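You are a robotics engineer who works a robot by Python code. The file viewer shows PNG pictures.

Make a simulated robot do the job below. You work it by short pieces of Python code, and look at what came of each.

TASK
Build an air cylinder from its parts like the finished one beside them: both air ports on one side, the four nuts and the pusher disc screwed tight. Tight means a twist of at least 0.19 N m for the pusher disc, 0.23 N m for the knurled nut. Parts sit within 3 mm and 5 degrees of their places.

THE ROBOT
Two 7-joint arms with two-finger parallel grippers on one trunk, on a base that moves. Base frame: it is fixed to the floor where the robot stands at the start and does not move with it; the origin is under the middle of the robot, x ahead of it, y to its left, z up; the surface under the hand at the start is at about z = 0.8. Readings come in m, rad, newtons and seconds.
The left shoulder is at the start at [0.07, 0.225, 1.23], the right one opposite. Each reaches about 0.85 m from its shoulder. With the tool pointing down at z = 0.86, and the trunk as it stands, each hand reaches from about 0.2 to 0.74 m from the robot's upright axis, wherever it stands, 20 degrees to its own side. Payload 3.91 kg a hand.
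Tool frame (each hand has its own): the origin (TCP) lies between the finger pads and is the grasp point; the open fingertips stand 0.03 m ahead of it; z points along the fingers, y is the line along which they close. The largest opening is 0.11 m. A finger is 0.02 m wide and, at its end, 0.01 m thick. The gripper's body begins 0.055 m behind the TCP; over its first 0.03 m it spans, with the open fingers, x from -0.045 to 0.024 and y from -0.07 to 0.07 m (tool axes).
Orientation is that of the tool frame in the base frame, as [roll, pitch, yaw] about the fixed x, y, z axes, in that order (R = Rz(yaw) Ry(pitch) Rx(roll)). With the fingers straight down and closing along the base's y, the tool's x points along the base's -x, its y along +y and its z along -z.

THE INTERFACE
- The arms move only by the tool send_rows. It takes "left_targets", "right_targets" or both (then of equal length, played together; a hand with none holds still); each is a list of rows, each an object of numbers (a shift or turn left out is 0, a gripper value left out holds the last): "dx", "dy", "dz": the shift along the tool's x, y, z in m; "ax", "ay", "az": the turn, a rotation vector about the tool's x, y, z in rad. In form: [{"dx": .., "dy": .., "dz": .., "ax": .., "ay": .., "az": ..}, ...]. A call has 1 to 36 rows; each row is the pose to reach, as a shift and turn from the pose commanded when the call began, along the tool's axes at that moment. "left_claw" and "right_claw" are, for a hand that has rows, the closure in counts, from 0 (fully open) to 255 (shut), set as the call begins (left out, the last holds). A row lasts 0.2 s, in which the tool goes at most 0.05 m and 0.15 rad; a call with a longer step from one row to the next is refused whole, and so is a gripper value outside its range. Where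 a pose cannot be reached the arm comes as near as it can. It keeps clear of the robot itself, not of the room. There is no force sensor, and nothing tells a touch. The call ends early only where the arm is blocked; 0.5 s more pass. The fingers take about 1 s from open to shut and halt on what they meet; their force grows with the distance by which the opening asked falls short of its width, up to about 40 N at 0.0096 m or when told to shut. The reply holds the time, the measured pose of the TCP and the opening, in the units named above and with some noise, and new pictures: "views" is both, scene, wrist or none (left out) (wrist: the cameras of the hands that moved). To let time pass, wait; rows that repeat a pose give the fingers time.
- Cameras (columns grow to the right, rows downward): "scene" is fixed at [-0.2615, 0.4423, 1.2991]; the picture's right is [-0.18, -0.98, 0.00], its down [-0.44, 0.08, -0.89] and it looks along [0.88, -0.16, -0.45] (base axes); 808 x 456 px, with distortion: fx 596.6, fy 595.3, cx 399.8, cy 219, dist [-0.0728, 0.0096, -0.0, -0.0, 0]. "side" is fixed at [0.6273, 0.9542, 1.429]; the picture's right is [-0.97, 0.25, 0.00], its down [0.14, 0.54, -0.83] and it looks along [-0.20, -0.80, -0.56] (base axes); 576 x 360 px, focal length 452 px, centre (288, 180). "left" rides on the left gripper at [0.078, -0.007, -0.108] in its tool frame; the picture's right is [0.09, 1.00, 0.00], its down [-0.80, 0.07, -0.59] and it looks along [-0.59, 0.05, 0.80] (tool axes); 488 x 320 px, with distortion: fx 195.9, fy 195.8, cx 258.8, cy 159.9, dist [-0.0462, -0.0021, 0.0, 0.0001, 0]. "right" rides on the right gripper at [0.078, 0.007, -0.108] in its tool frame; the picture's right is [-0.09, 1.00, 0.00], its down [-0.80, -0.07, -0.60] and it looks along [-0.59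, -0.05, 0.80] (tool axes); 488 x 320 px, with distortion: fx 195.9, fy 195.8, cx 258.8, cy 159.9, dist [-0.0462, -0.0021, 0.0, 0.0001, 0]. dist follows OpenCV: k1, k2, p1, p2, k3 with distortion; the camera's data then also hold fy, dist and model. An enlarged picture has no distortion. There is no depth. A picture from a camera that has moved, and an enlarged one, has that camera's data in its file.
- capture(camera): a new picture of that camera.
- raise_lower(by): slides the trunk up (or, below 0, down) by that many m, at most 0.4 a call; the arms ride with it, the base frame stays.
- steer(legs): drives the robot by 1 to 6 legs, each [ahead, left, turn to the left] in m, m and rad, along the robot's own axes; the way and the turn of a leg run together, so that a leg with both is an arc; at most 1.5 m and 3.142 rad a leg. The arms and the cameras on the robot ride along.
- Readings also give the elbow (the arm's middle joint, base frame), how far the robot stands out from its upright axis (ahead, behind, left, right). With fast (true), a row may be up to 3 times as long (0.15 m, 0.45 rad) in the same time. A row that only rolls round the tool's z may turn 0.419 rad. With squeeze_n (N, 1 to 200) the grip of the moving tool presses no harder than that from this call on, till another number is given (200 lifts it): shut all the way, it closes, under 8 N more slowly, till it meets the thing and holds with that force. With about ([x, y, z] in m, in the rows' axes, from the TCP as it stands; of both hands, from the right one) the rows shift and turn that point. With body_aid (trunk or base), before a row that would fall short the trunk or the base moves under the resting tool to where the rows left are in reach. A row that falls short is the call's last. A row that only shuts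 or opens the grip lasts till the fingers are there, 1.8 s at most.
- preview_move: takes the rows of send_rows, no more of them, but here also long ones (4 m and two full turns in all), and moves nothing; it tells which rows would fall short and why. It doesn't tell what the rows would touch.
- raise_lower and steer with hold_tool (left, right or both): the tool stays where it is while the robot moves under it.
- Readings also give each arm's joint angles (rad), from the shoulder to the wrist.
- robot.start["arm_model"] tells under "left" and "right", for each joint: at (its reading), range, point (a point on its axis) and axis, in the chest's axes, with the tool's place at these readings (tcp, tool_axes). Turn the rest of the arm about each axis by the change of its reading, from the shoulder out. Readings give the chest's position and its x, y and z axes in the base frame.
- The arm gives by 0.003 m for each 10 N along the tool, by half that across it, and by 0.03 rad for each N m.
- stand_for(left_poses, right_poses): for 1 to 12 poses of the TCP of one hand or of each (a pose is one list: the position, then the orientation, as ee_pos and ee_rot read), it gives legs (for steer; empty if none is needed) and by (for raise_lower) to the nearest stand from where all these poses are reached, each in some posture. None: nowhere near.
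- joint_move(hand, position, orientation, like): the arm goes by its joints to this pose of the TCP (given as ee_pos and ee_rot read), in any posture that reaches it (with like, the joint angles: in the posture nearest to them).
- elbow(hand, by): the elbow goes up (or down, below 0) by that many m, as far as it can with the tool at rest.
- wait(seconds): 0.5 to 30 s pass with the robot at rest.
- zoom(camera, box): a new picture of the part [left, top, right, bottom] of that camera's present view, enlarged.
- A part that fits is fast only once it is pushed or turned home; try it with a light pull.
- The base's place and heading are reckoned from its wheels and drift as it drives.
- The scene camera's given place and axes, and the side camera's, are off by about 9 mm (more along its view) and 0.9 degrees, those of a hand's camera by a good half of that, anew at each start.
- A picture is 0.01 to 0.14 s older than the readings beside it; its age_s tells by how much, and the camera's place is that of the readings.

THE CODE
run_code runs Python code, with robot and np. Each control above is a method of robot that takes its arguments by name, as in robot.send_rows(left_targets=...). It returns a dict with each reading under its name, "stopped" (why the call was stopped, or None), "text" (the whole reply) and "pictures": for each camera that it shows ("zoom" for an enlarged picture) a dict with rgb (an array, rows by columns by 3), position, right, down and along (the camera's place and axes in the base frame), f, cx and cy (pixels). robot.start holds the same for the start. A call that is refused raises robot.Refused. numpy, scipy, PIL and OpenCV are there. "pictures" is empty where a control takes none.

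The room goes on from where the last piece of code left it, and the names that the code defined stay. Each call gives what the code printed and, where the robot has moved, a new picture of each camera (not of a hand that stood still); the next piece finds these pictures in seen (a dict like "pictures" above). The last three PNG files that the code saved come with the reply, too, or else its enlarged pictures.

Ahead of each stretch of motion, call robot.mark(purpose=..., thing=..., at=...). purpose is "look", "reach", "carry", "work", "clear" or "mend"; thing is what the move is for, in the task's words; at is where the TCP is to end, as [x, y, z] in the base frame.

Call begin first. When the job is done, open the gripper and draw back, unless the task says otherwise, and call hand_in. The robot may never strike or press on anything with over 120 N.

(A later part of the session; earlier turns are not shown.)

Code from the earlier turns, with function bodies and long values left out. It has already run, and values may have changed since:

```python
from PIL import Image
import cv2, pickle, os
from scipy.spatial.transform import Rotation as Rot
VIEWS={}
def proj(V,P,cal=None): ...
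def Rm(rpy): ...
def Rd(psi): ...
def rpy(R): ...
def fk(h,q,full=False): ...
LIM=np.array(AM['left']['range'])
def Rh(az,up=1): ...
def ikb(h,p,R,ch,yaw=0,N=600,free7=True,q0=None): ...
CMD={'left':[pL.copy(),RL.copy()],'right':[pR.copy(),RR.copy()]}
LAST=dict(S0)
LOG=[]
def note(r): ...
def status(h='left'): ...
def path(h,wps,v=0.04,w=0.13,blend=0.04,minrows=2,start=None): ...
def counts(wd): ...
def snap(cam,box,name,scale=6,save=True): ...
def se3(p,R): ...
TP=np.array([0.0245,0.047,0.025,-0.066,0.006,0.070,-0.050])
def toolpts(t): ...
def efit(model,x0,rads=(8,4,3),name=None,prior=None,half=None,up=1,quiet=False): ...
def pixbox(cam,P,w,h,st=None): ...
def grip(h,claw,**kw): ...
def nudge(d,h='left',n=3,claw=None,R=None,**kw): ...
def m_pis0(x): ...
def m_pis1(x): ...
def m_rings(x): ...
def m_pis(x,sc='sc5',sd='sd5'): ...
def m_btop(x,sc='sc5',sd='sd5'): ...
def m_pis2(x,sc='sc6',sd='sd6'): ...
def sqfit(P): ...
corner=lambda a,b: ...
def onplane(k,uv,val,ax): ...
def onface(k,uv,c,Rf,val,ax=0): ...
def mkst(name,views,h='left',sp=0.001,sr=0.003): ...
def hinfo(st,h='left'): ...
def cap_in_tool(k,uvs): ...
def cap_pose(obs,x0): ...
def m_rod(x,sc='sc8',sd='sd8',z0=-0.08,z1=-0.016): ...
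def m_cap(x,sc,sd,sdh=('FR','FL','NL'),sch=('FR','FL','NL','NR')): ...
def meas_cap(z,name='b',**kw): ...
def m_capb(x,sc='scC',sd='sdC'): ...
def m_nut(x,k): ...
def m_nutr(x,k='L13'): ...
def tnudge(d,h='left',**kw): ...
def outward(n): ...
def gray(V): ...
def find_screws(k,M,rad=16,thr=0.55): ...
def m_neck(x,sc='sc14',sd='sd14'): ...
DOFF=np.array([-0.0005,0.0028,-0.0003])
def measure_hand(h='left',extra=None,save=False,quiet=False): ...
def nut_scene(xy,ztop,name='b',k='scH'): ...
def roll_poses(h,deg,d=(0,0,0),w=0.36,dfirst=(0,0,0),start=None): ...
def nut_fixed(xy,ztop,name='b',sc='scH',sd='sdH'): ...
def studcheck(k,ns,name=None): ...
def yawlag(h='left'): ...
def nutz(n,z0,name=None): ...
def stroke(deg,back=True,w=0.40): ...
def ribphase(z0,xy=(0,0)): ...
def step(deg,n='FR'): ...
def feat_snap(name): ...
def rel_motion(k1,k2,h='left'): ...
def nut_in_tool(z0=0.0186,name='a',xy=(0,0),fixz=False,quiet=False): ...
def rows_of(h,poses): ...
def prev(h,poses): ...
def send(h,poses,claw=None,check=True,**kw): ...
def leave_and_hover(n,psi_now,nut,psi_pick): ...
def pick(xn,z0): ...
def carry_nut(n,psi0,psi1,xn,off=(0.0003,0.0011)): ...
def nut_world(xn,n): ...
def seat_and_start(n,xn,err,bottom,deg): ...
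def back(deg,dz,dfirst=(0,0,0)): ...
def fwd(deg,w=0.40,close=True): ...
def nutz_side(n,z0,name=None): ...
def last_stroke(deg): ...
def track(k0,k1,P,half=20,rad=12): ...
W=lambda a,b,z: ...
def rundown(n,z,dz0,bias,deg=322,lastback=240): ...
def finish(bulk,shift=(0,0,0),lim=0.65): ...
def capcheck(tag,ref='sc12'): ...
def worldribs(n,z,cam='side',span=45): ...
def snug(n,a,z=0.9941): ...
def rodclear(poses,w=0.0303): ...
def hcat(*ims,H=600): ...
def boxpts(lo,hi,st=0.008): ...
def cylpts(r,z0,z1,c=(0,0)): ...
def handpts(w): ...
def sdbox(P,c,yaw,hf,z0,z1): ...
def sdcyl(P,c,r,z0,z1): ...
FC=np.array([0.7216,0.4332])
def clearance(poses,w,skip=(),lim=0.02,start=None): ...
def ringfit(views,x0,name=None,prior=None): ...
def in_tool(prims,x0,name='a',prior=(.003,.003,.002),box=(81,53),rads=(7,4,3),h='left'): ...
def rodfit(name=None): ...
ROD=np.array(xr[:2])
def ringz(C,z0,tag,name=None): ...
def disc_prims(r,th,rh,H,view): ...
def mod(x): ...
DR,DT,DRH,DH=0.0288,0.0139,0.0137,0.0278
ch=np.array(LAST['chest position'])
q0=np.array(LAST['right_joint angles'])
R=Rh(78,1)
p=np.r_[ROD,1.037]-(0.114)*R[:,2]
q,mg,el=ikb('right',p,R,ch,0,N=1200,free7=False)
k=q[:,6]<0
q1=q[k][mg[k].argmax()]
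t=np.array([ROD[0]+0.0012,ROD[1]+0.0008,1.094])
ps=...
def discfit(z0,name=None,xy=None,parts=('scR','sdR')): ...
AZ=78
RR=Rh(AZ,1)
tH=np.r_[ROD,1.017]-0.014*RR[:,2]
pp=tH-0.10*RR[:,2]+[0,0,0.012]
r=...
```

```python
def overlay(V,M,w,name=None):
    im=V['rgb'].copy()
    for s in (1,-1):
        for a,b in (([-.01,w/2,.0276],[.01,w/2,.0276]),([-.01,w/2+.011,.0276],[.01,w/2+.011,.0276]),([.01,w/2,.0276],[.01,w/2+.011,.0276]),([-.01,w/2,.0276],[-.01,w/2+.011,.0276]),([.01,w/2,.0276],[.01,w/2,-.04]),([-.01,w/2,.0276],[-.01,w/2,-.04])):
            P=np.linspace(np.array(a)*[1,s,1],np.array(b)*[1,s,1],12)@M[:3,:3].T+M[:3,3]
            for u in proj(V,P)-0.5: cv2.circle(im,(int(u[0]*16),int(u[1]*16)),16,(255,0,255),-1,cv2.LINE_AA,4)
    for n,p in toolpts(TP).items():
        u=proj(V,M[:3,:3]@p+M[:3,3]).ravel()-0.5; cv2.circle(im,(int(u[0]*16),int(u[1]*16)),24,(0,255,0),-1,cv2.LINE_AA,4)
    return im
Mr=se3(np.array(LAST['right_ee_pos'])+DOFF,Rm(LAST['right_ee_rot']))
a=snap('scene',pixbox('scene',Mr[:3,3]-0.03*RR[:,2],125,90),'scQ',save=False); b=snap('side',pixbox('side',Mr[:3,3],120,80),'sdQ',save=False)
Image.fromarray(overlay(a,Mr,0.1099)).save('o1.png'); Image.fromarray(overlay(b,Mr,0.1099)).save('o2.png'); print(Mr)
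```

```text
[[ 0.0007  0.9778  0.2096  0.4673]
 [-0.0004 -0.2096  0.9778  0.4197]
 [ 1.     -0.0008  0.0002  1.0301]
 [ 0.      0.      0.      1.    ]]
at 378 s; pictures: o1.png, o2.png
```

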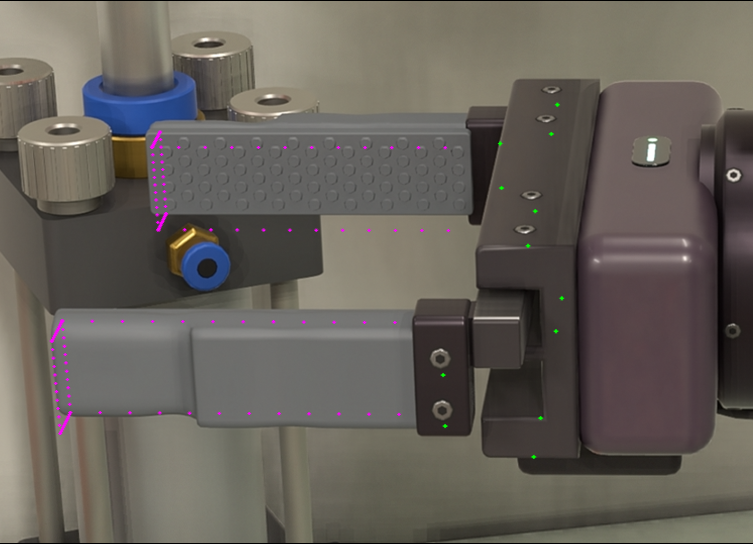

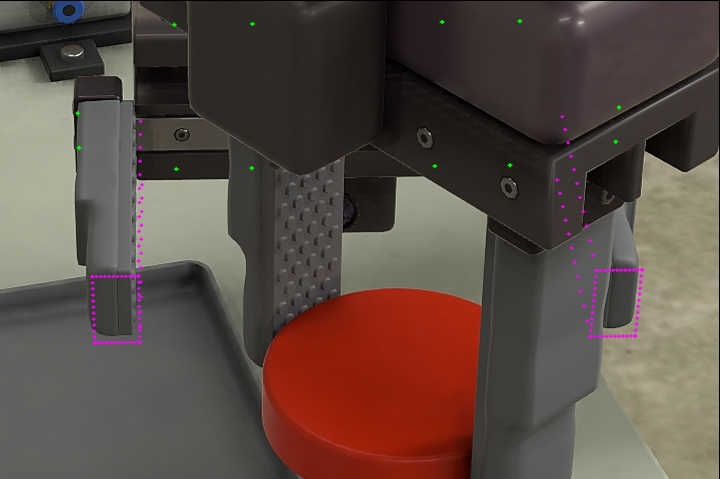

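```python
ROFF=np.array([0.0009,0.0036,0.0029])
CMD['right'][0]=np.array(LAST['right_ee_pos'])*0+np.array([0.4687,0.4205,1.0333])
xr=rodfit(); ROD=np.array(xr[:2])
tH=np.r_[ROD,1.0152]-0.016*RR[:,2]
ps=path('right',[(tH-0.05*RR[:,2]+[0,0,0.002],RR),(tH,RR)],v=0.025,blend=0.015)
print(len(ps),clearance(ps,0.04),prev('right',ps)[:500])
```

```text
fit [490.68 530.9 ]  res [('scR', 20, -0.1), ('scR', 20, -0.2), ('sdR', 16, -0.0), ('sdR', 19, -0.0)]
7 {('fing', 'nuts'): (7.9, 6.0), ('fing', 'rod'): (10.0, 4.3), ('fing', 'bush'): (17.5, 6.0)} every row is in reach
at 378 s; pictures: scene, side
```

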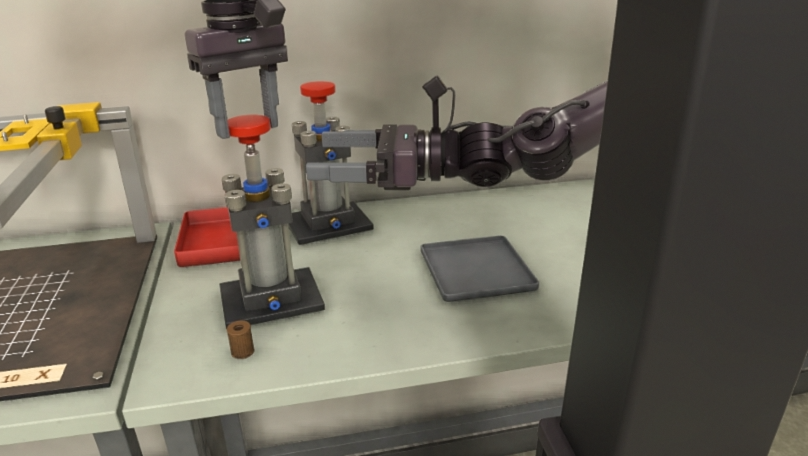

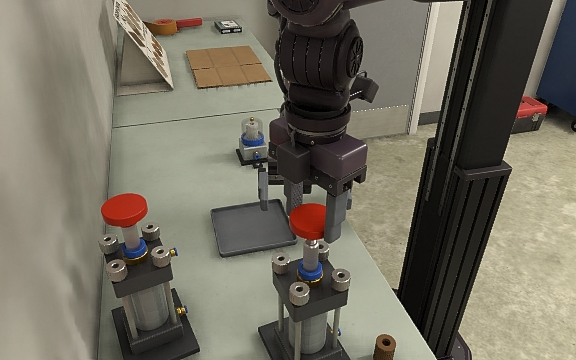

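```python
send('right',ps,claw=counts(0.036)); status('right'); status('left')
Mr=se3(np.array(LAST['right_ee_pos'])+ROFF,Rm(LAST['right_ee_rot']))
a=snap('scene',pixbox('scene',Mr[:3,3]-0.02*RR[:,2],125,90),'scQ',save=False); b=snap('side',pixbox('side',np.r_[ROD,1.02],60,60),'sdQ',save=False)
Image.fromarray(overlay(a,Mr,LAST['right_opening'])).save('o1.png'); hcat(overlay(b,Mr,LAST['right_opening']),H=720).save('o2.png'); print(Mr, Mr[:3,:3].T@(np.r_[ROD,1.015]-Mr[:3,3]))
snap('right',pixbox('right',np.r_[ROD,1.02],100,80),'RQ')
```

```text
right t 379.9 stopped None cmd [0.4874 0.5152 1.0152] psi -180.0 err mm [-2.2 -3.6 -1.7] deg [-0.03  0.03 -0.04] open 0.036 q [0.511, -0.105, -1.686, 0.946, 0.319, 0.393, -2.471] chest [0.1449, 0.2008, 1.4466]
left t 379.9 stopped None cmd [0.4919 0.5316 1.094 ] psi 28.0 err mm [-1.1 -2.  -1. ] deg [-0.27  0.18  0.05] open 0.0567 q [1.337, 1.389, -1.646, 2.121, -1.328, -0.19, 2.772] chest [0.1449, 0.2008, 1.4466]
[[ 0.0006  0.978   0.2087  0.4861]
 [ 0.0006 -0.2087  0.978   0.5152]
 [ 1.     -0.0004 -0.0007  1.0164]
 [ 0.      0.      0.      1.    ]] [-0.0014  0.0012  0.0163]
at 380 s; pictures: scene, right, side, o1.png, o2.png, RQ.png
```

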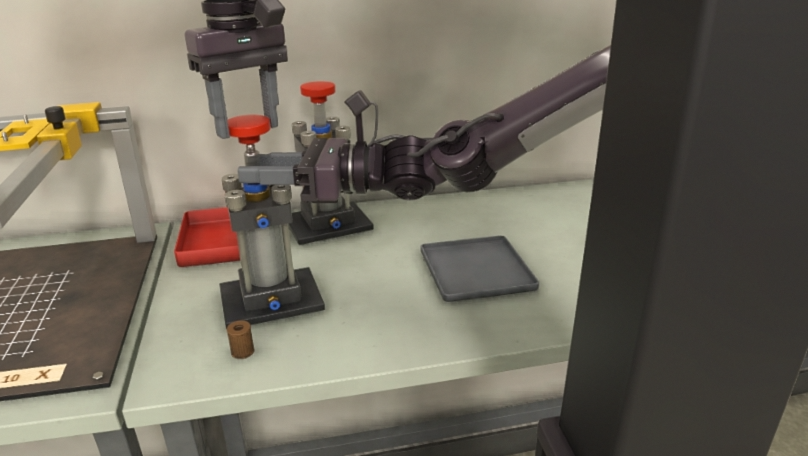

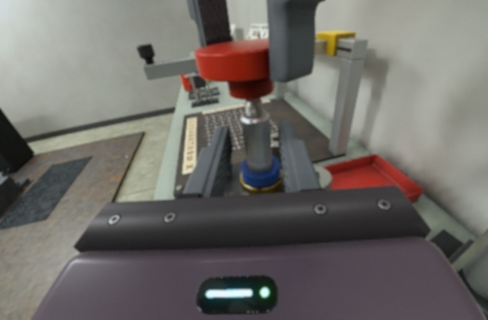

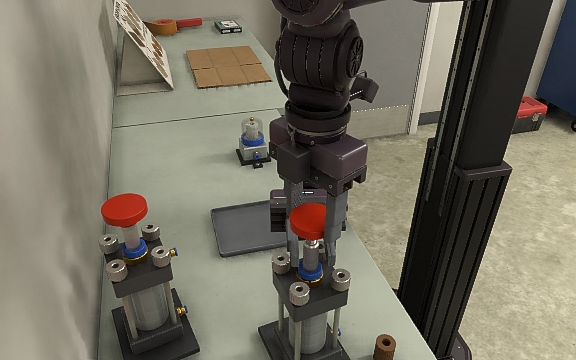

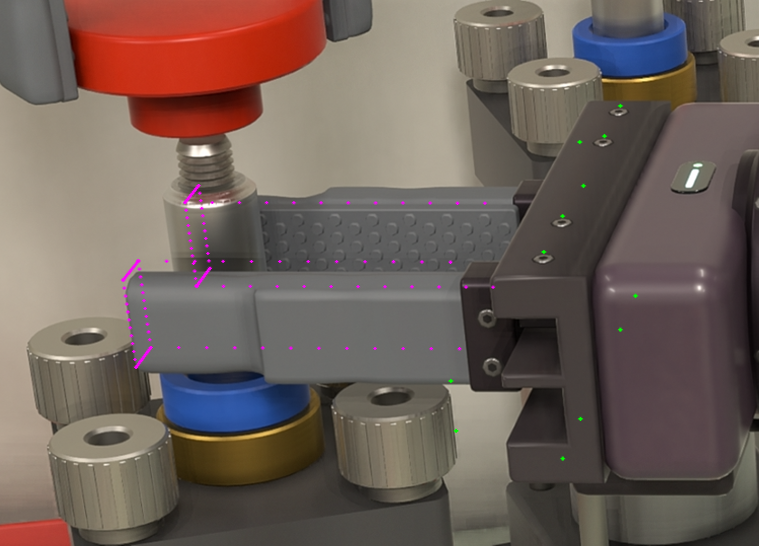

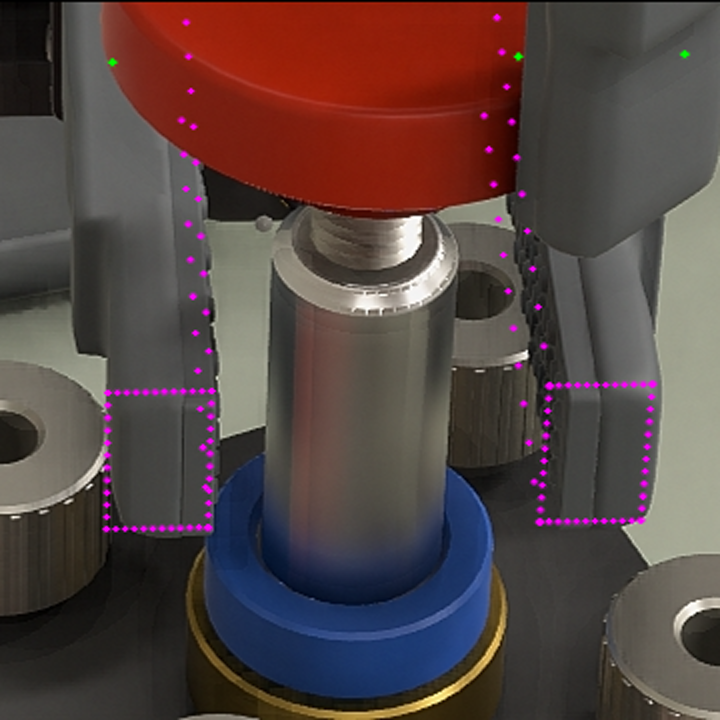

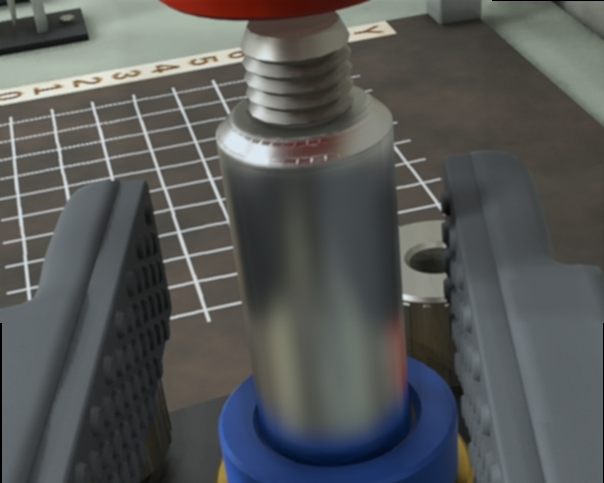

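```python
robot.mark(purpose="work",thing="piston rod",at=list(tH))
p0,R0=CMD['right']; send('right',[(p0+R0@[0,0.0014,0],R0)],claw=255,squeeze_n=200,check=False)
if LAST['right_opening']>0.0205: grip('right',255)
status('right'); M=measure_hand()
def both(z0,name=None,rod=True):
    snap('scene',pixbox('scene',[*ROD,1.05],80,75),'scR',save=False); snap('side',pixbox('side',[*ROD,1.05],70,60),'sdR',save=False)
    hcat(VIEWS['scR']['rgb'],VIEWS['sdR']['rgb']).save('v.png')
both(1.08)
def mod(x):
    c=np.array([x[0],x[1],1.0476]); return [('scR',('s',0.01,-0.023,-0.014,s),c,None) for s in (1,-1)]+[('sdR',('s',0.01,-0.030,-0.014,s),c,None) for s in (1,-1)]
xr=efit(mod,ROD,rads=(8,4,3),name='r')
def mod(x):
    c=np.array(x[:3]); ax=np.array([x[3],x[4],1.]); 
    return [('scR',p,c,ax) for p in [('c',DR,-0.0012,130,230),('c',DR,-DT+0.001,-50,70),('c',DRH,-DH+0.0005,-70,70),('s',DRH,-DH+0.001,-0.021,1),('s',DRH,-DH+0.001,-0.021,-1)]]+[('sdR',p,c,ax) for p in [('c',DR,-0.0012,-190,-130),('s',DR,-DT+0.002,-0.002,-1),('c',DR,-DT+0.001,-80,15)]]
xd=efit(mod,[0.4905,0.5312,1.0797,0,0],rads=(8,4,3),name='q',prior=[.01,.01,.01,.1,.1])
print('hub bottom',(xd[:3]-DH*np.array([xd[3],xd[4],1]))*1000)
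```

```text
right t 380.6 stopped None cmd [0.4887 0.515  1.0152] psi -180.0 err mm [-0.4 -5.2 -2.8] deg [-0.12  0.1   0.01] open 0.0195 q [0.515, -0.106, -1.682, 0.941, 0.316, 0.394, -2.468] chest [0.1451, 0.2008, 1.4466]
screws {'scH': ['s1', 's2', 's3', 's4'], 'sdH': ['b1', 'b2', 'b4']} maxres 0.4 hand [ 490.42  531.43 1093.05] -cmd [-1.43 -0.18 -0.95] [-0.42  0.39  0.18] tilt [-0.39 -0.42]
fit [490.61 530.88]  res [('scR', 19, -0.1), ('scR', 20, -0.1), ('sdR', 20, 0.0), ('sdR', 20, -0.1)]
fit [ 490.55  531.25 1079.58  -12.45   -2.88]  res [('scR', 20, -0.1), ('scR', 24, 0.1), ('scR', 28, -0.0), ('scR', 20, 0.4), ('scR', 20, 1.5), ('sdR', 2, -1.2), ('sdR', 20, 0.5), ('sdR', 18, -1.0)]
hub bottom [ 490.8947  531.3277 1051.78  ]
at 381 s; pictures: scene, right, side, v.png, r.png, q.png
```

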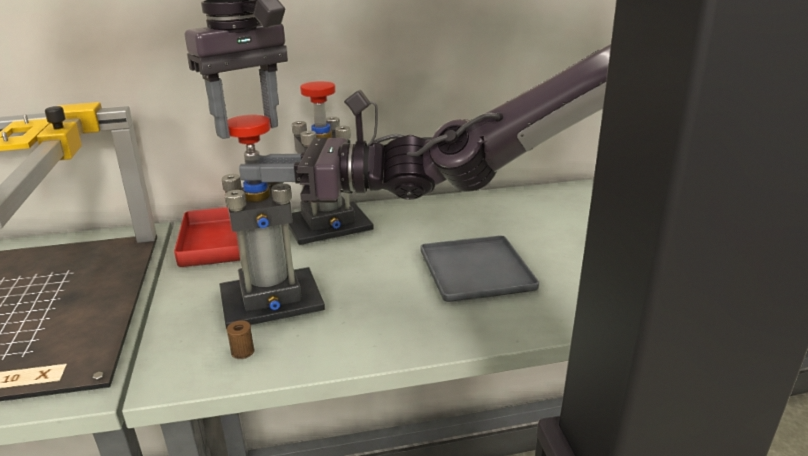

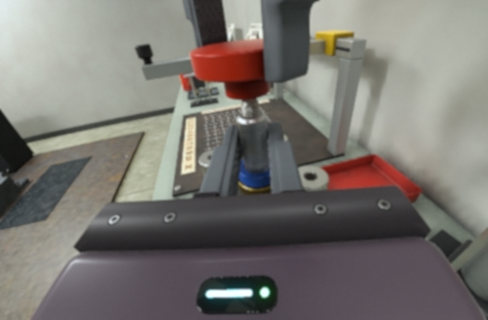

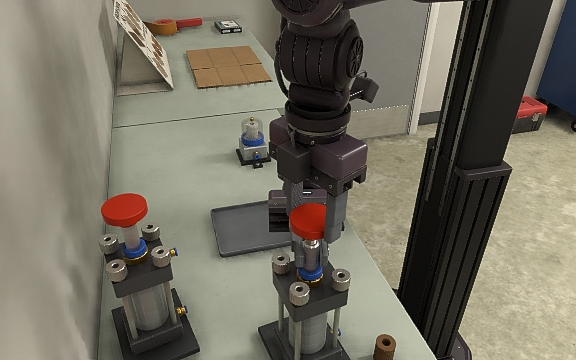

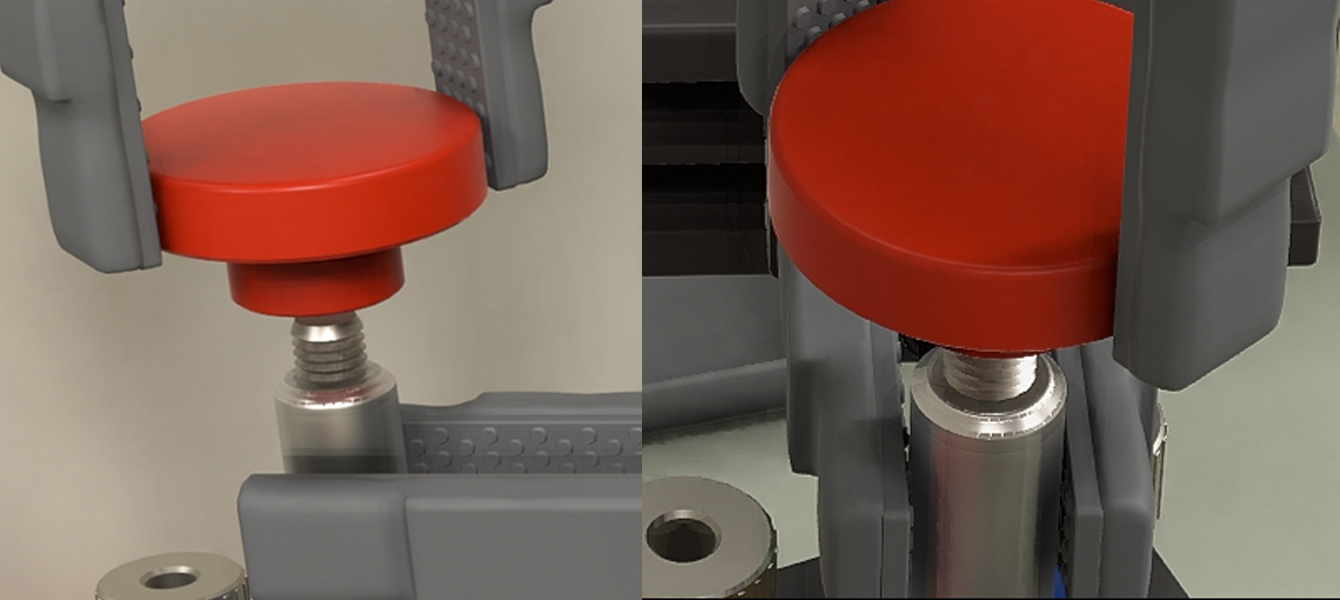

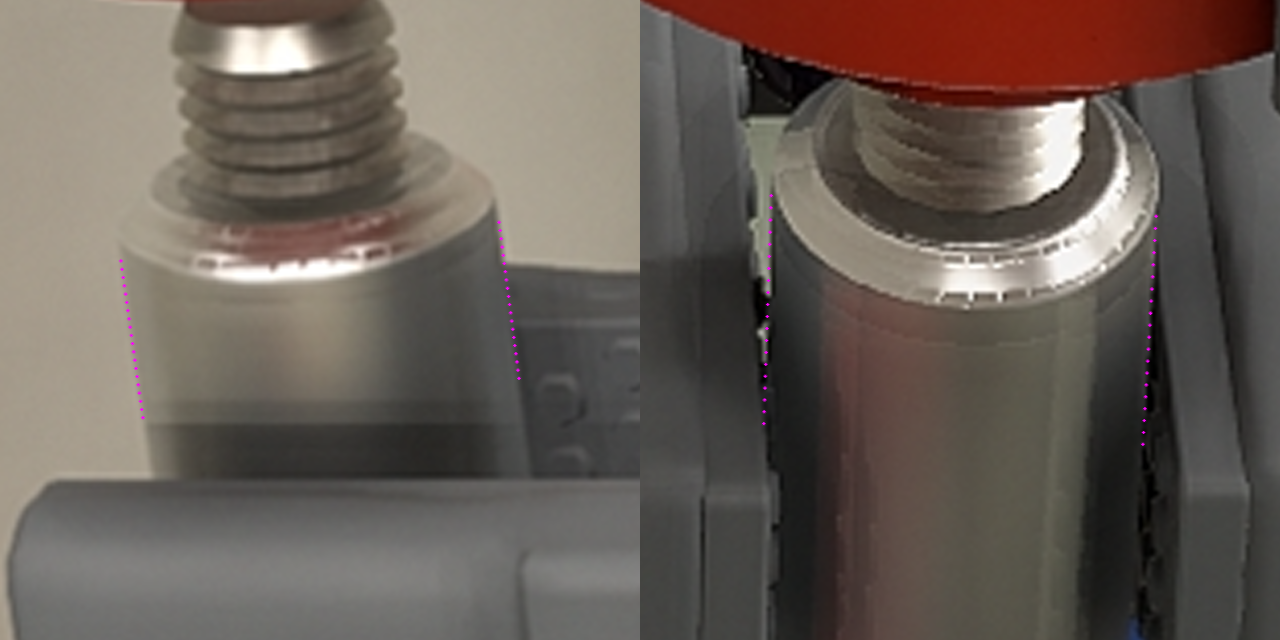

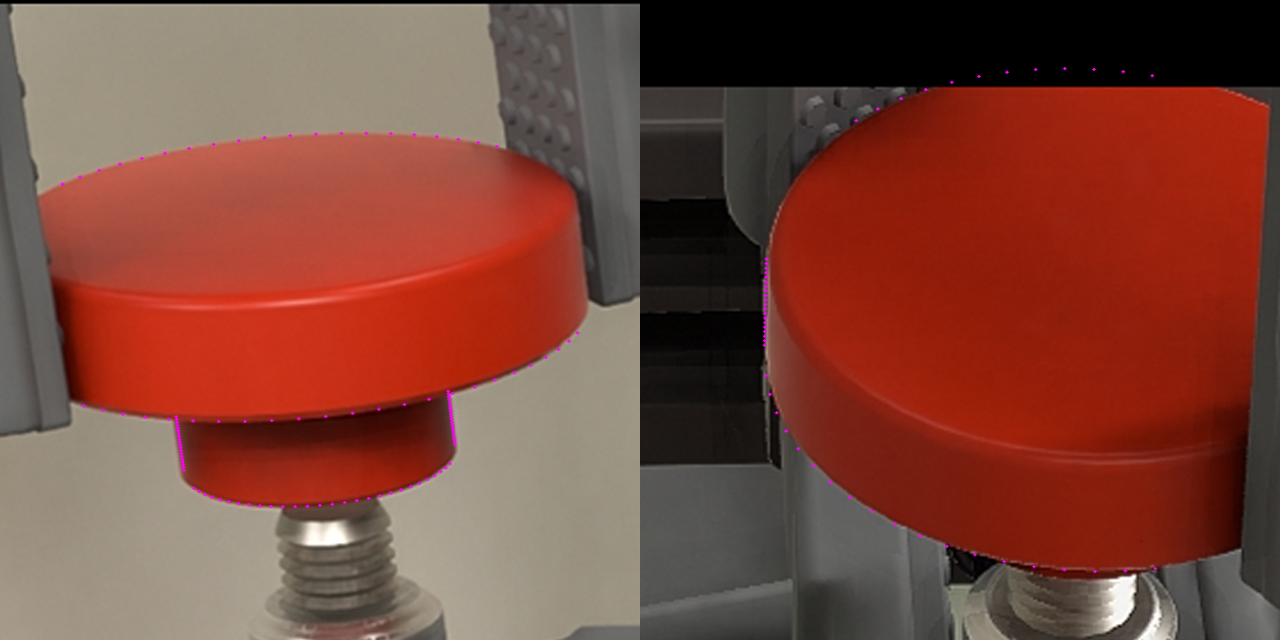

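```python
p0,R0=CMD['left']; low=(p0+[0,0,-0.0145],R0)
print(prev('left',[low]+roll_poses('left',-320,w=0.40,start=low))[:400])
robot.mark(purpose="work",thing="pusher disc",at=[0.4906,0.5309,1.0785])
send('left',[(p0+[-0.0001,-0.0004,-z],R0) for z in (0.003,0.006,0.008)]); status(); M=measure_hand()
def discz(z0,name='q',full=True):
    snap('scene',pixbox('scene',[*ROD,z0-0.02],80,70),'scR',save=False)
    def mod(x):
        c=np.array([ROD[0],x[0],x[1]]); return [('scR',p,c,None) for p in [('c',DR,-0.0012,150,210),('c',DR,-DT+0.001,-30,30),('c',DRH,-DH+0.0005,-60,60),('s',DRH,-DH+0.001,-0.021,1),('s',DRH,-DH+0.001,-0.021,-1)]]
    x=efit(mod,[ROD[1],z0],rads=(9,4,3),name=name,quiet=True); print('disc dy %.2f top %.2f  (to go %.2f)'%((x[0]-ROD[1])*1000,x[1]*1000,x[1]*1000-1065.1)); return x[1]
discz(M[2,3]-0.0135)
```

```text
every row is in reach
left t 381.6 stopped None cmd [0.4918 0.5312 1.086 ] psi 28.0 err mm [-0.3 -2.3 -0.4] deg [-0.27  0.18  0.05] open 0.0567 q [1.319, 1.382, -1.653, 2.108, -1.307, -0.204, 2.761] chest [0.1452, 0.2007, 1.4466]
screws {'scH': ['s1', 's2', 's3', 's4'], 'sdH': ['b1', 'b2', 'b4']} maxres 0.4 hand [ 490.75  530.97 1085.41] -cmd [-1.   -0.24 -0.59] [-0.39  0.3   0.17] tilt [-0.3  -0.39]
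disc dy 0.05 top 1072.21  (to go 7.11)
at 382 s; pictures: scene, right, left, side, q.png
```

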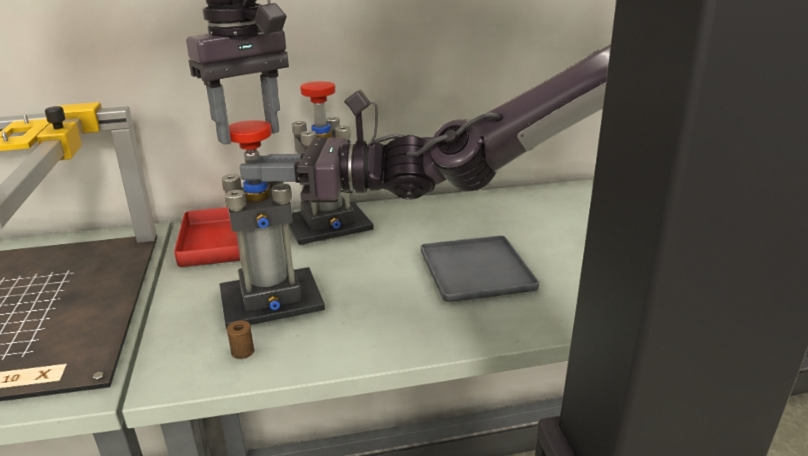

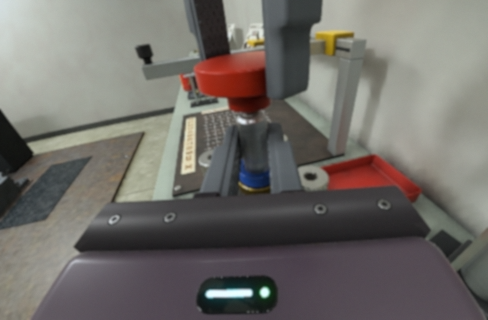

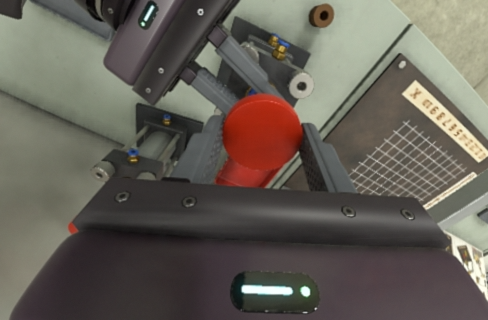

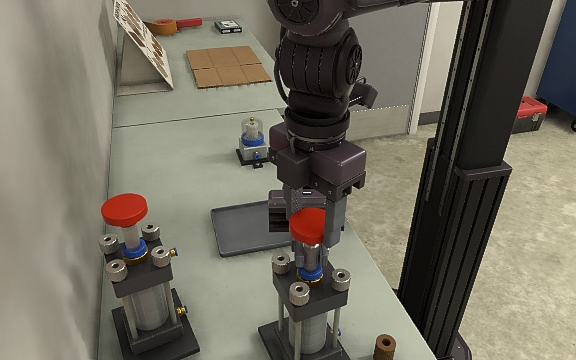

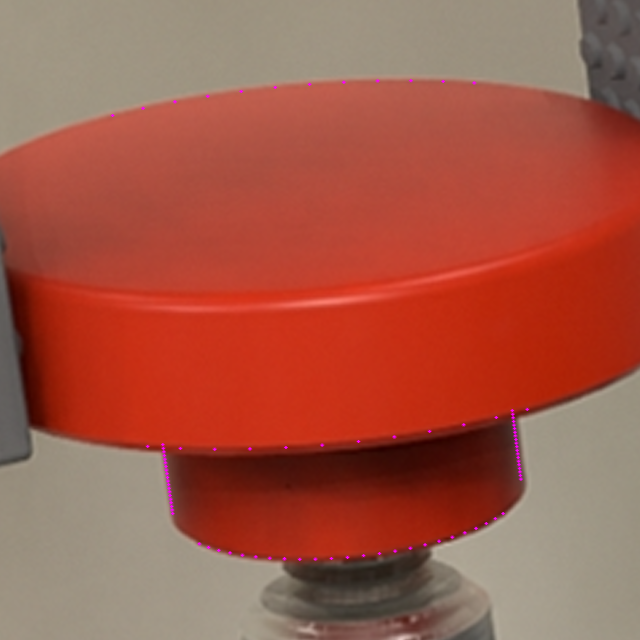

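```python
send('left',roll_poses('left',-320,d=(0,0,-0.00155),dfirst=(0,0,-0.0013),w=0.36),squeeze_n=25); status(); status('right'); M=measure_hand(); discz(M[2,3]-0.0133)
```

```text
left t 385.4 stopped None cmd [0.4918 0.5312 1.0832] psi 68.0 err mm [-0.7 -3.8  0.4] deg [-0.22 -0.07 -0.3 ] open 0.0567 q [1.442, 1.381, -1.791, 2.114, -1.278, -0.199, -2.826] chest [0.1457, 0.2006, 1.447]
right t 385.4 stopped None cmd [0.4887 0.515  1.0152] psi -180.0 err mm [-0.5 -5.1 -2.8] deg [-0.19  0.11  0.13] open 0.0192 q [0.515, -0.105, -1.682, 0.946, 0.318, 0.389, -2.47] chest [0.1457, 0.2006, 1.447]
screws {'scH': ['s1', 's2', 's3', 's4'], 'sdH': ['b1', 'b2', 'b3', 'b4']} maxres 0.5 hand [ 490.18  530.36 1083.83] -cmd [-1.58 -0.85  0.68] [-0.71  0.09  0.08] tilt [-0.09 -0.71]
disc dy -0.05 top 1070.48  (to go 5.38)
at 385 s; pictures: scene, right, left, side, q.png
```

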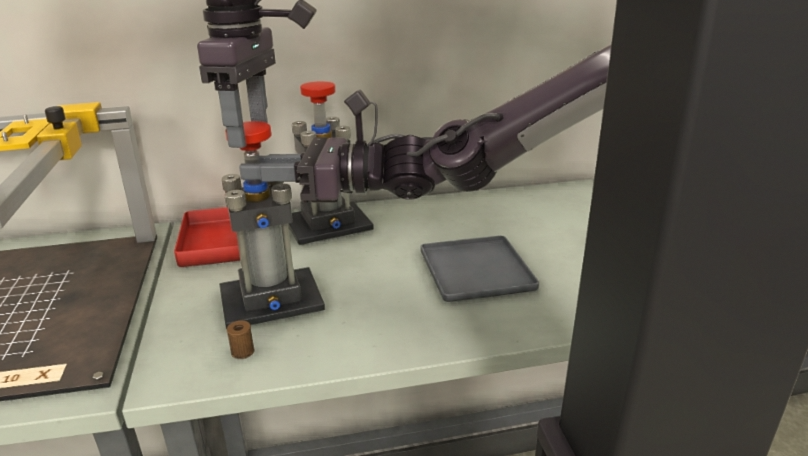

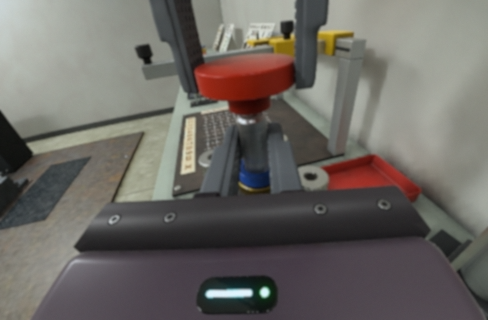

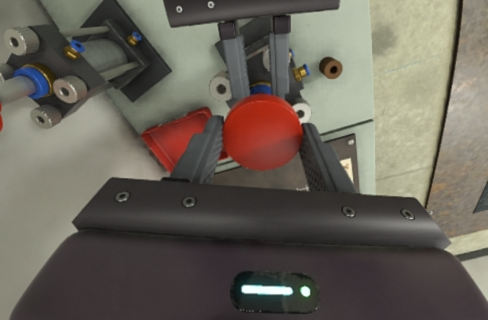

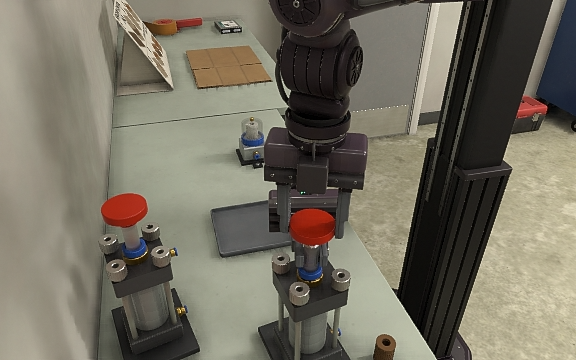

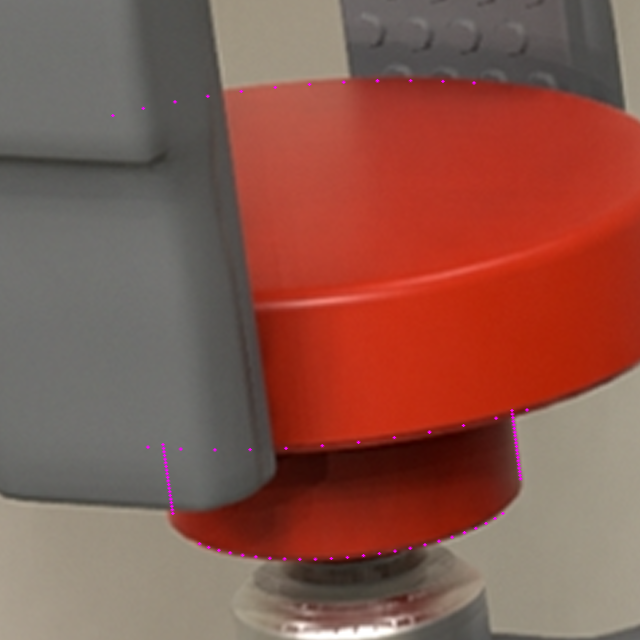

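```python
OPEN_D=counts(0.065)
def dstroke(deg=320,dz=0.0,feed=0.00175,dxy=(0,0),bk=320,sq=25):
    grip('left',OPEN_D); send('left',roll_poses('left',bk,d=(dxy[0],dxy[1],dz),w=0.40)); print(' back j7',LAST['left_joint angles'][6],np.round((np.array(LAST['left_ee_pos'])+DOFF-CMD['left'][0])*1000,1))
    grip('left',255,squeeze_n=sq)
    if deg: send('left',roll_poses('left',-deg,d=(0,0,-feed*deg/360),w=0.40)); print(' fwd lag %.2f'%yawlag(),LAST['left_opening'],'j7',LAST['left_joint angles'][6],np.round((np.array(LAST['left_ee_pos'])+DOFF-CMD['left'][0])*1000,1),'t',LAST['time_s'])
dstroke(dz=0.0015); M=measure_hand(); discz(1.069); status('right')
```

```text
back j7 2.754 [ 0.5 -0.9 -1.8]
 fwd lag 0.04 0.0567 j7 -2.815 [-0.4 -0.3 -1.4] t 395.4
screws {'scH': ['s1', 's2', 's3', 's4'], 'sdH': ['b1', 'b2', 'b3', 'b4']} maxres 0.8 hand [ 490.56  530.51 1082.31] -cmd [-1.19 -0.7  -0.78] [-0.43  0.35  0.21] tilt [-0.35 -0.43]
disc dy -0.50 top 1069.00  (to go 3.90)
right t 395.4 stopped None cmd [0.4887 0.515  1.0152] psi -180.0 err mm [-0.4 -5.4 -2.8] deg [-0.08  0.14 -0.1 ] open 0.0192 q [0.513, -0.106, -1.682, 0.939, 0.319, 0.396, -2.468] chest [0.1458, 0.2001, 1.4477]
at 395 s; pictures: scene, right, side, q.png
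```

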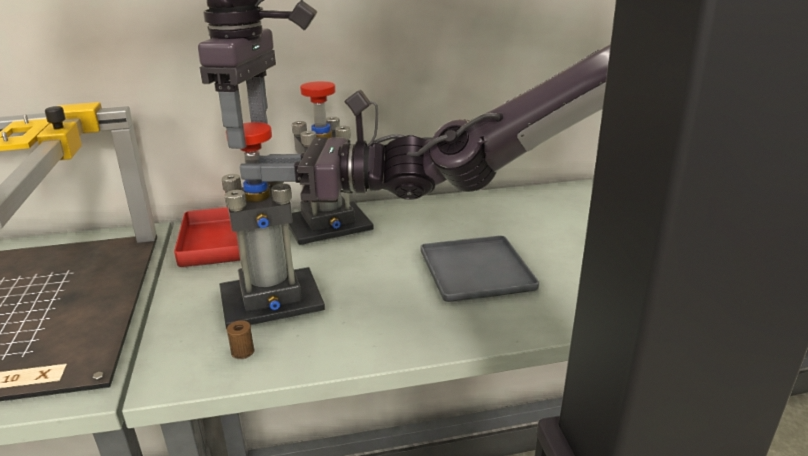

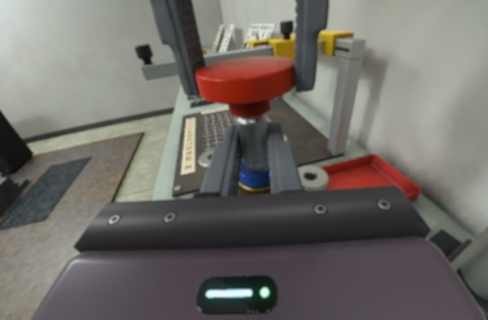

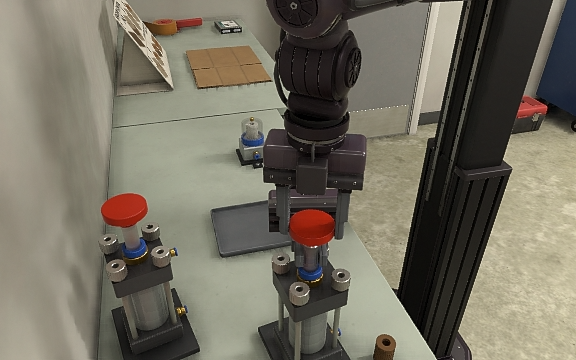

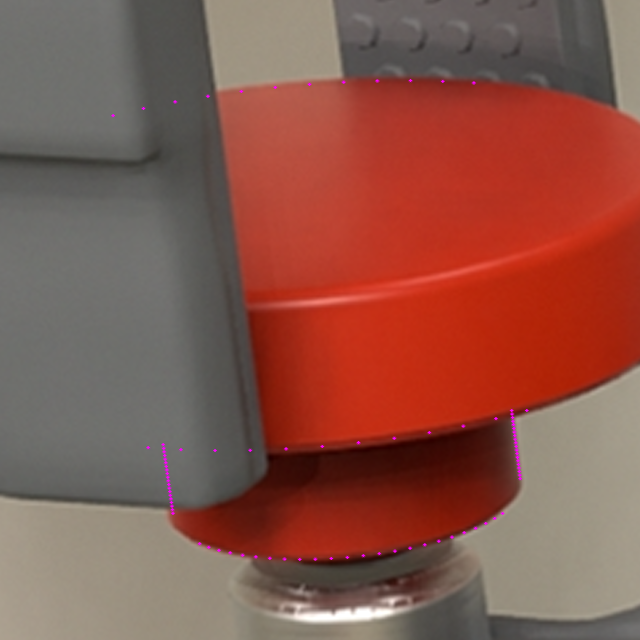

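```python
dstroke(); z=discz(1.0675,None)
assert z>1.067
dstroke(); M=measure_hand(); discz(1.066); status('right')
```

```text
back j7 2.761 [-0.9  1.1 -1.1]
 fwd lag -0.07 0.057 j7 -2.827 [-0.9  1.  -1.6] t 405.1
disc dy -0.02 top 1067.54  (to go 2.44)
 back j7 2.754 [-0.8  0.8 -1.5]
 fwd lag -0.24 0.0565 j7 -2.827 [-1.4  0.7 -1.2] t 414.1
screws {'scH': ['s1', 's2', 's3', 's4'], 'sdH': ['b1', 'b2', 'b3', 'b4']} maxres 0.9 hand [ 490.06  530.57 1079.44] -cmd [-1.69 -0.64 -0.54] [-0.87  0.27 -0.02] tilt [-0.27 -0.87]
disc dy -0.18 top 1065.97  (to go 0.87)
right t 414.1 stopped None cmd [0.4887 0.515  1.0152] psi -180.0 err mm [-0.3 -5.2 -2.7] deg [-0.14  0.17 -0.04] open 0.0192 q [0.515, -0.105, -1.682, 0.948, 0.318, 0.389, -2.468] chest [0.1464, 0.1994, 1.4451]
at 414 s; pictures: scene, right, side, q.png
```

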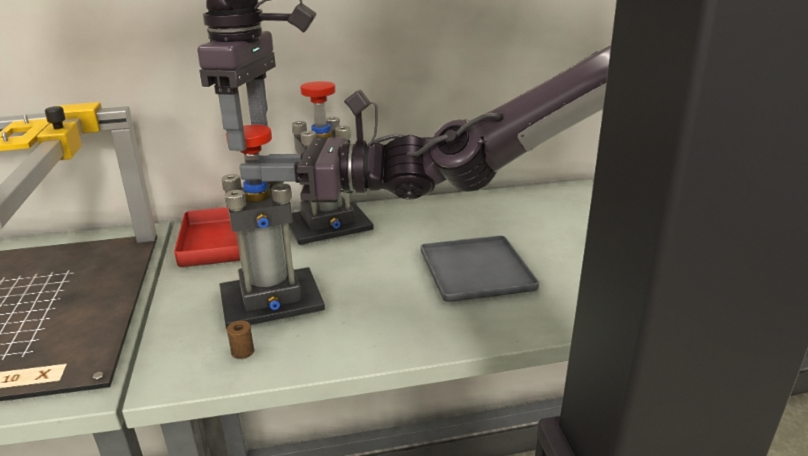

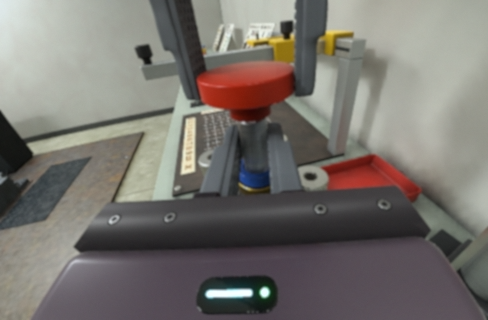

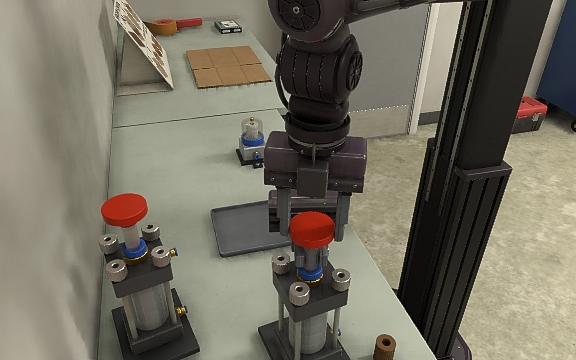

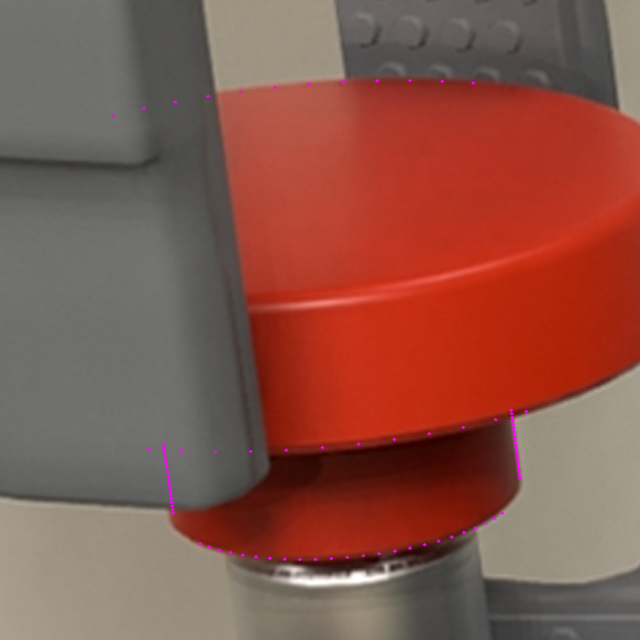

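```python
dstroke(deg=0,sq=200)
def lagv():
    M=measure_hand(quiet=True); return np.degrees(Rot.from_matrix(M[:3,:3]@CMD['left'][1].T).as_rotvec()[2])
send('left',roll_poses('left',-175,d=(0,0,-0.00085),w=0.38)); print('lag %.2f vision %.2f'%(yawlag(),lagv()),LAST['left_opening'],LAST['left_joint angles'][6],'right',LAST['right_opening'],'%.2f'%yawlag('right')); discz(1.0651)
```

```text
back j7 2.754 [-1.7  0.7 -1. ]
lag 0.23 vision 0.47 0.0559 -0.284 right 0.0193 -0.33
disc dy 0.29 top 1065.13  (to go 0.03)
at 422 s; pictures: scene, right, left, side, q.png
```

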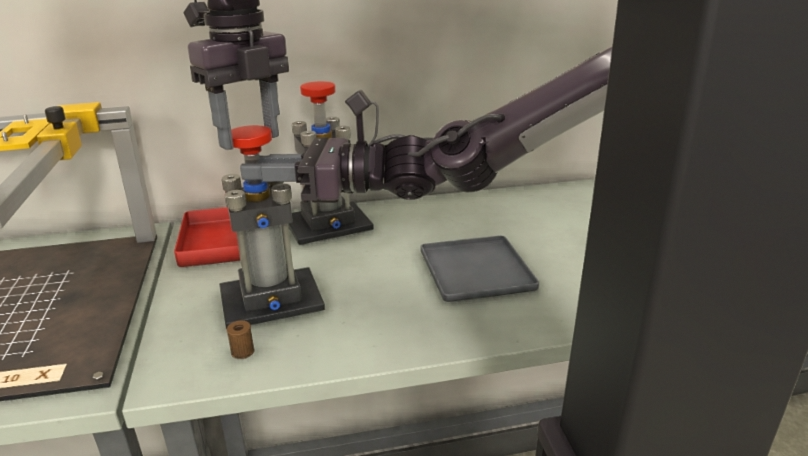

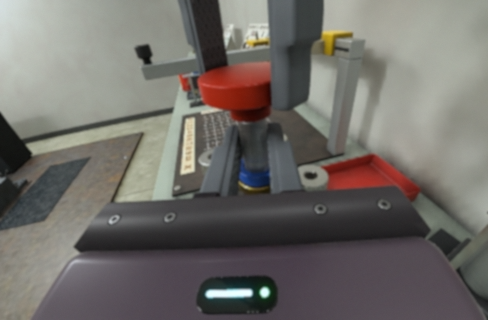

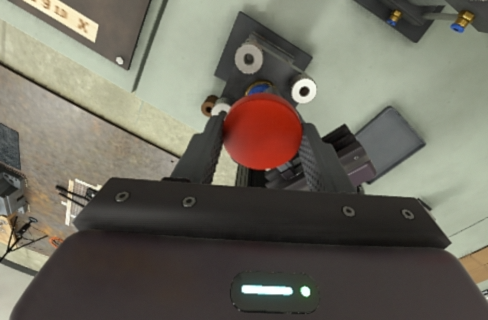

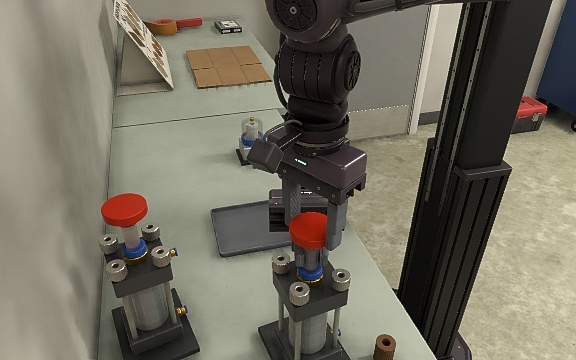

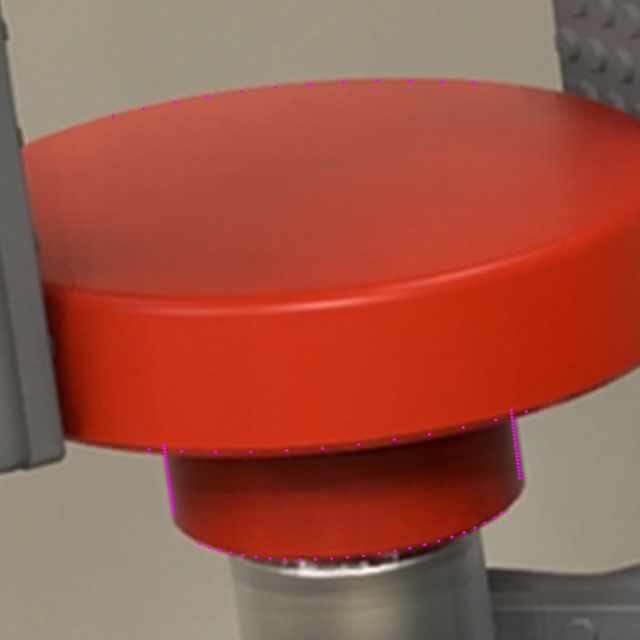

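```python
def dsnug(a):
    send('left',roll_poses('left',-a,w=0.15)); print('lag %.2f vision %.2f'%(yawlag(),lagv()),LAST['left_opening'],LAST['left_joint angles'][6],'right',LAST['right_opening'],'%.2f'%yawlag('right'),LAST['right_joint angles']); discz(1.0651,None)
dsnug(20)
snap('side',pixbox('side',[*ROD,1.03],60,60),'sdQ')
```

```text
lag 0.24 vision 0.32 0.0559 -0.63 right 0.0191 -0.10 [0.518, -0.098, -1.682, 0.962, 0.319, 0.382, -2.47]
disc dy 0.45 top 1065.34  (to go 0.24)
at 424 s; pictures: scene, right, left, side, sdQ.png
```

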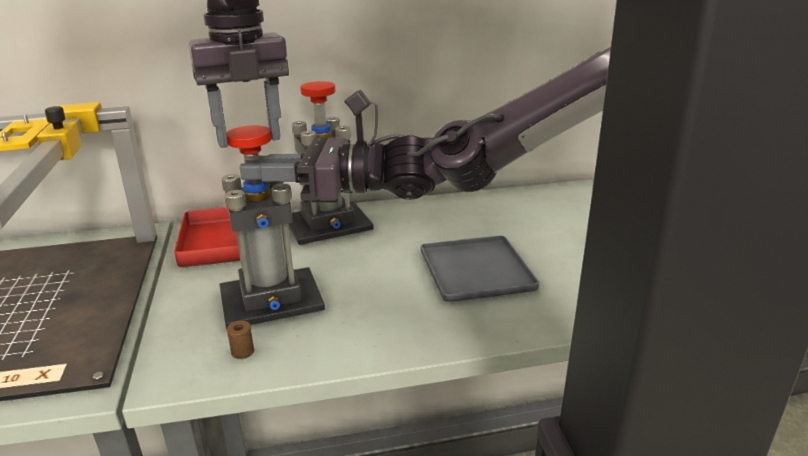

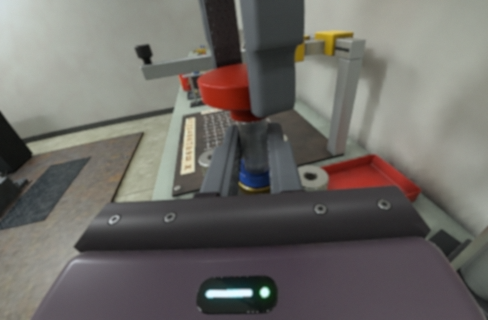

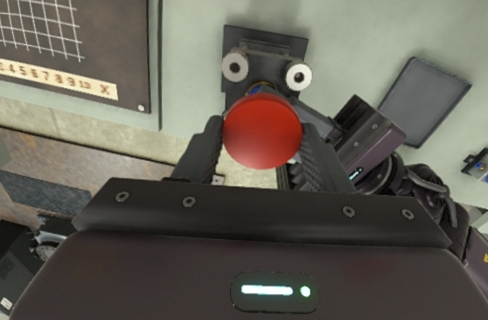

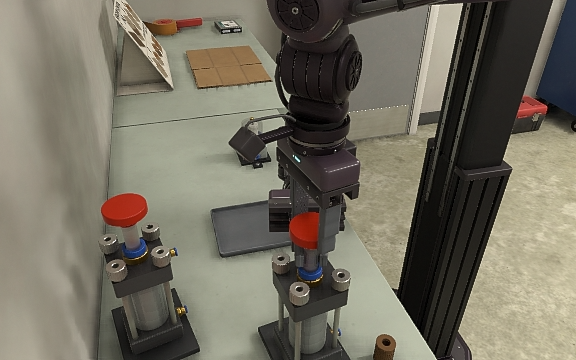

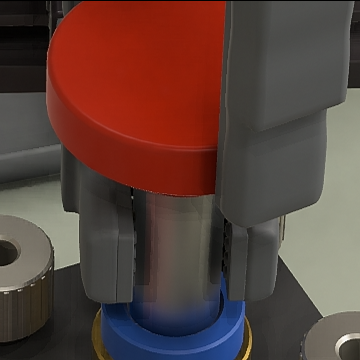

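```python
def junction(C,tag,n=4):
    ims=[]
    for i in range(n): V=snap('scene',pixbox('scene',[*C,1.037],40,30),tag,save=False); ims.append(V['rgb'].astype(float))
    V['rgb']=np.mean(ims,0).astype(np.uint8)
    def mod(x):
        c=np.array([C[0],x[0],x[1]]); c2=np.array([C[0],x[2],x[3]])
        return [(tag,('c',DRH,0.0005,-75,75),c,None),(tag,('s',DRH,0.001,0.006,1),c,None),(tag,('s',DRH,0.001,0.006,-1),c,None),(tag,('s',0.01,-0.008,-0.004,1),c2,None),(tag,('s',0.01,-0.008,-0.004,-1),c2,None)]
    x=efit(mod,[C[1],1.0374,C[1],1.0374],rads=(6,4,3)); return V['rgb']
a=junction(ROD,'j1'); b=junction(FC,'j2'); hcat(a,b,H=560).save('j.png')
print([ (round(l['time_s'],1),l['right_opening'],l['chest position'][2]) for l in LOG[-22:]])
```

```text
fit [ 531.48 1037.41  531.31 1037.4 ]  res [('j1', 25, -0.0), ('j1', 20, 1.6), ('j1', 20, 0.4), ('j1', 20, -0.1), ('j1', 20, -0.1)]
fit [ 433.34 1037.27  433.31 1037.4 ]  res [('j2', 19, -0.1), ('j2', 20, 0.2), ('j2', 20, 0.3), ('j2', 19, 0.1), ('j2', 14, 0.2)]
[(377.6, 0.1099, 1.4479), (379.9, 0.036, 1.4466), (380.6, 0.0195, 1.4466), (381.6, 0.0192, 1.4466), (385.4, 0.0192, 1.447), (386.5, 0.0192, 1.4469), (390.8, 0.0192, 1.4468), (391.8, 0.0192, 1.4467), (395.4, 0.0192, 1.4477), (396.9, 0.0192, 1.4475), (400.5, 0.0192, 1.4447), (401.5, 0.0192, 1.4446), (405.1, 0.0192, 1.4472), (405.8, 0.0192, 1.4472), (409.4, 0.0192, 1.4472), (410.5, 0.0192, 1.4472), (414.1, 0.0192, 1.4451), (414.8, 0.0192, 1.4452), (418.5, 0.0192, 1.4477), (419.7, 0.0192, 1.4477), (422.1, 0.0193, 1.4442), (423.7, 0.0191, 1.4436)]
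at 424 s; pictures: j.png
```

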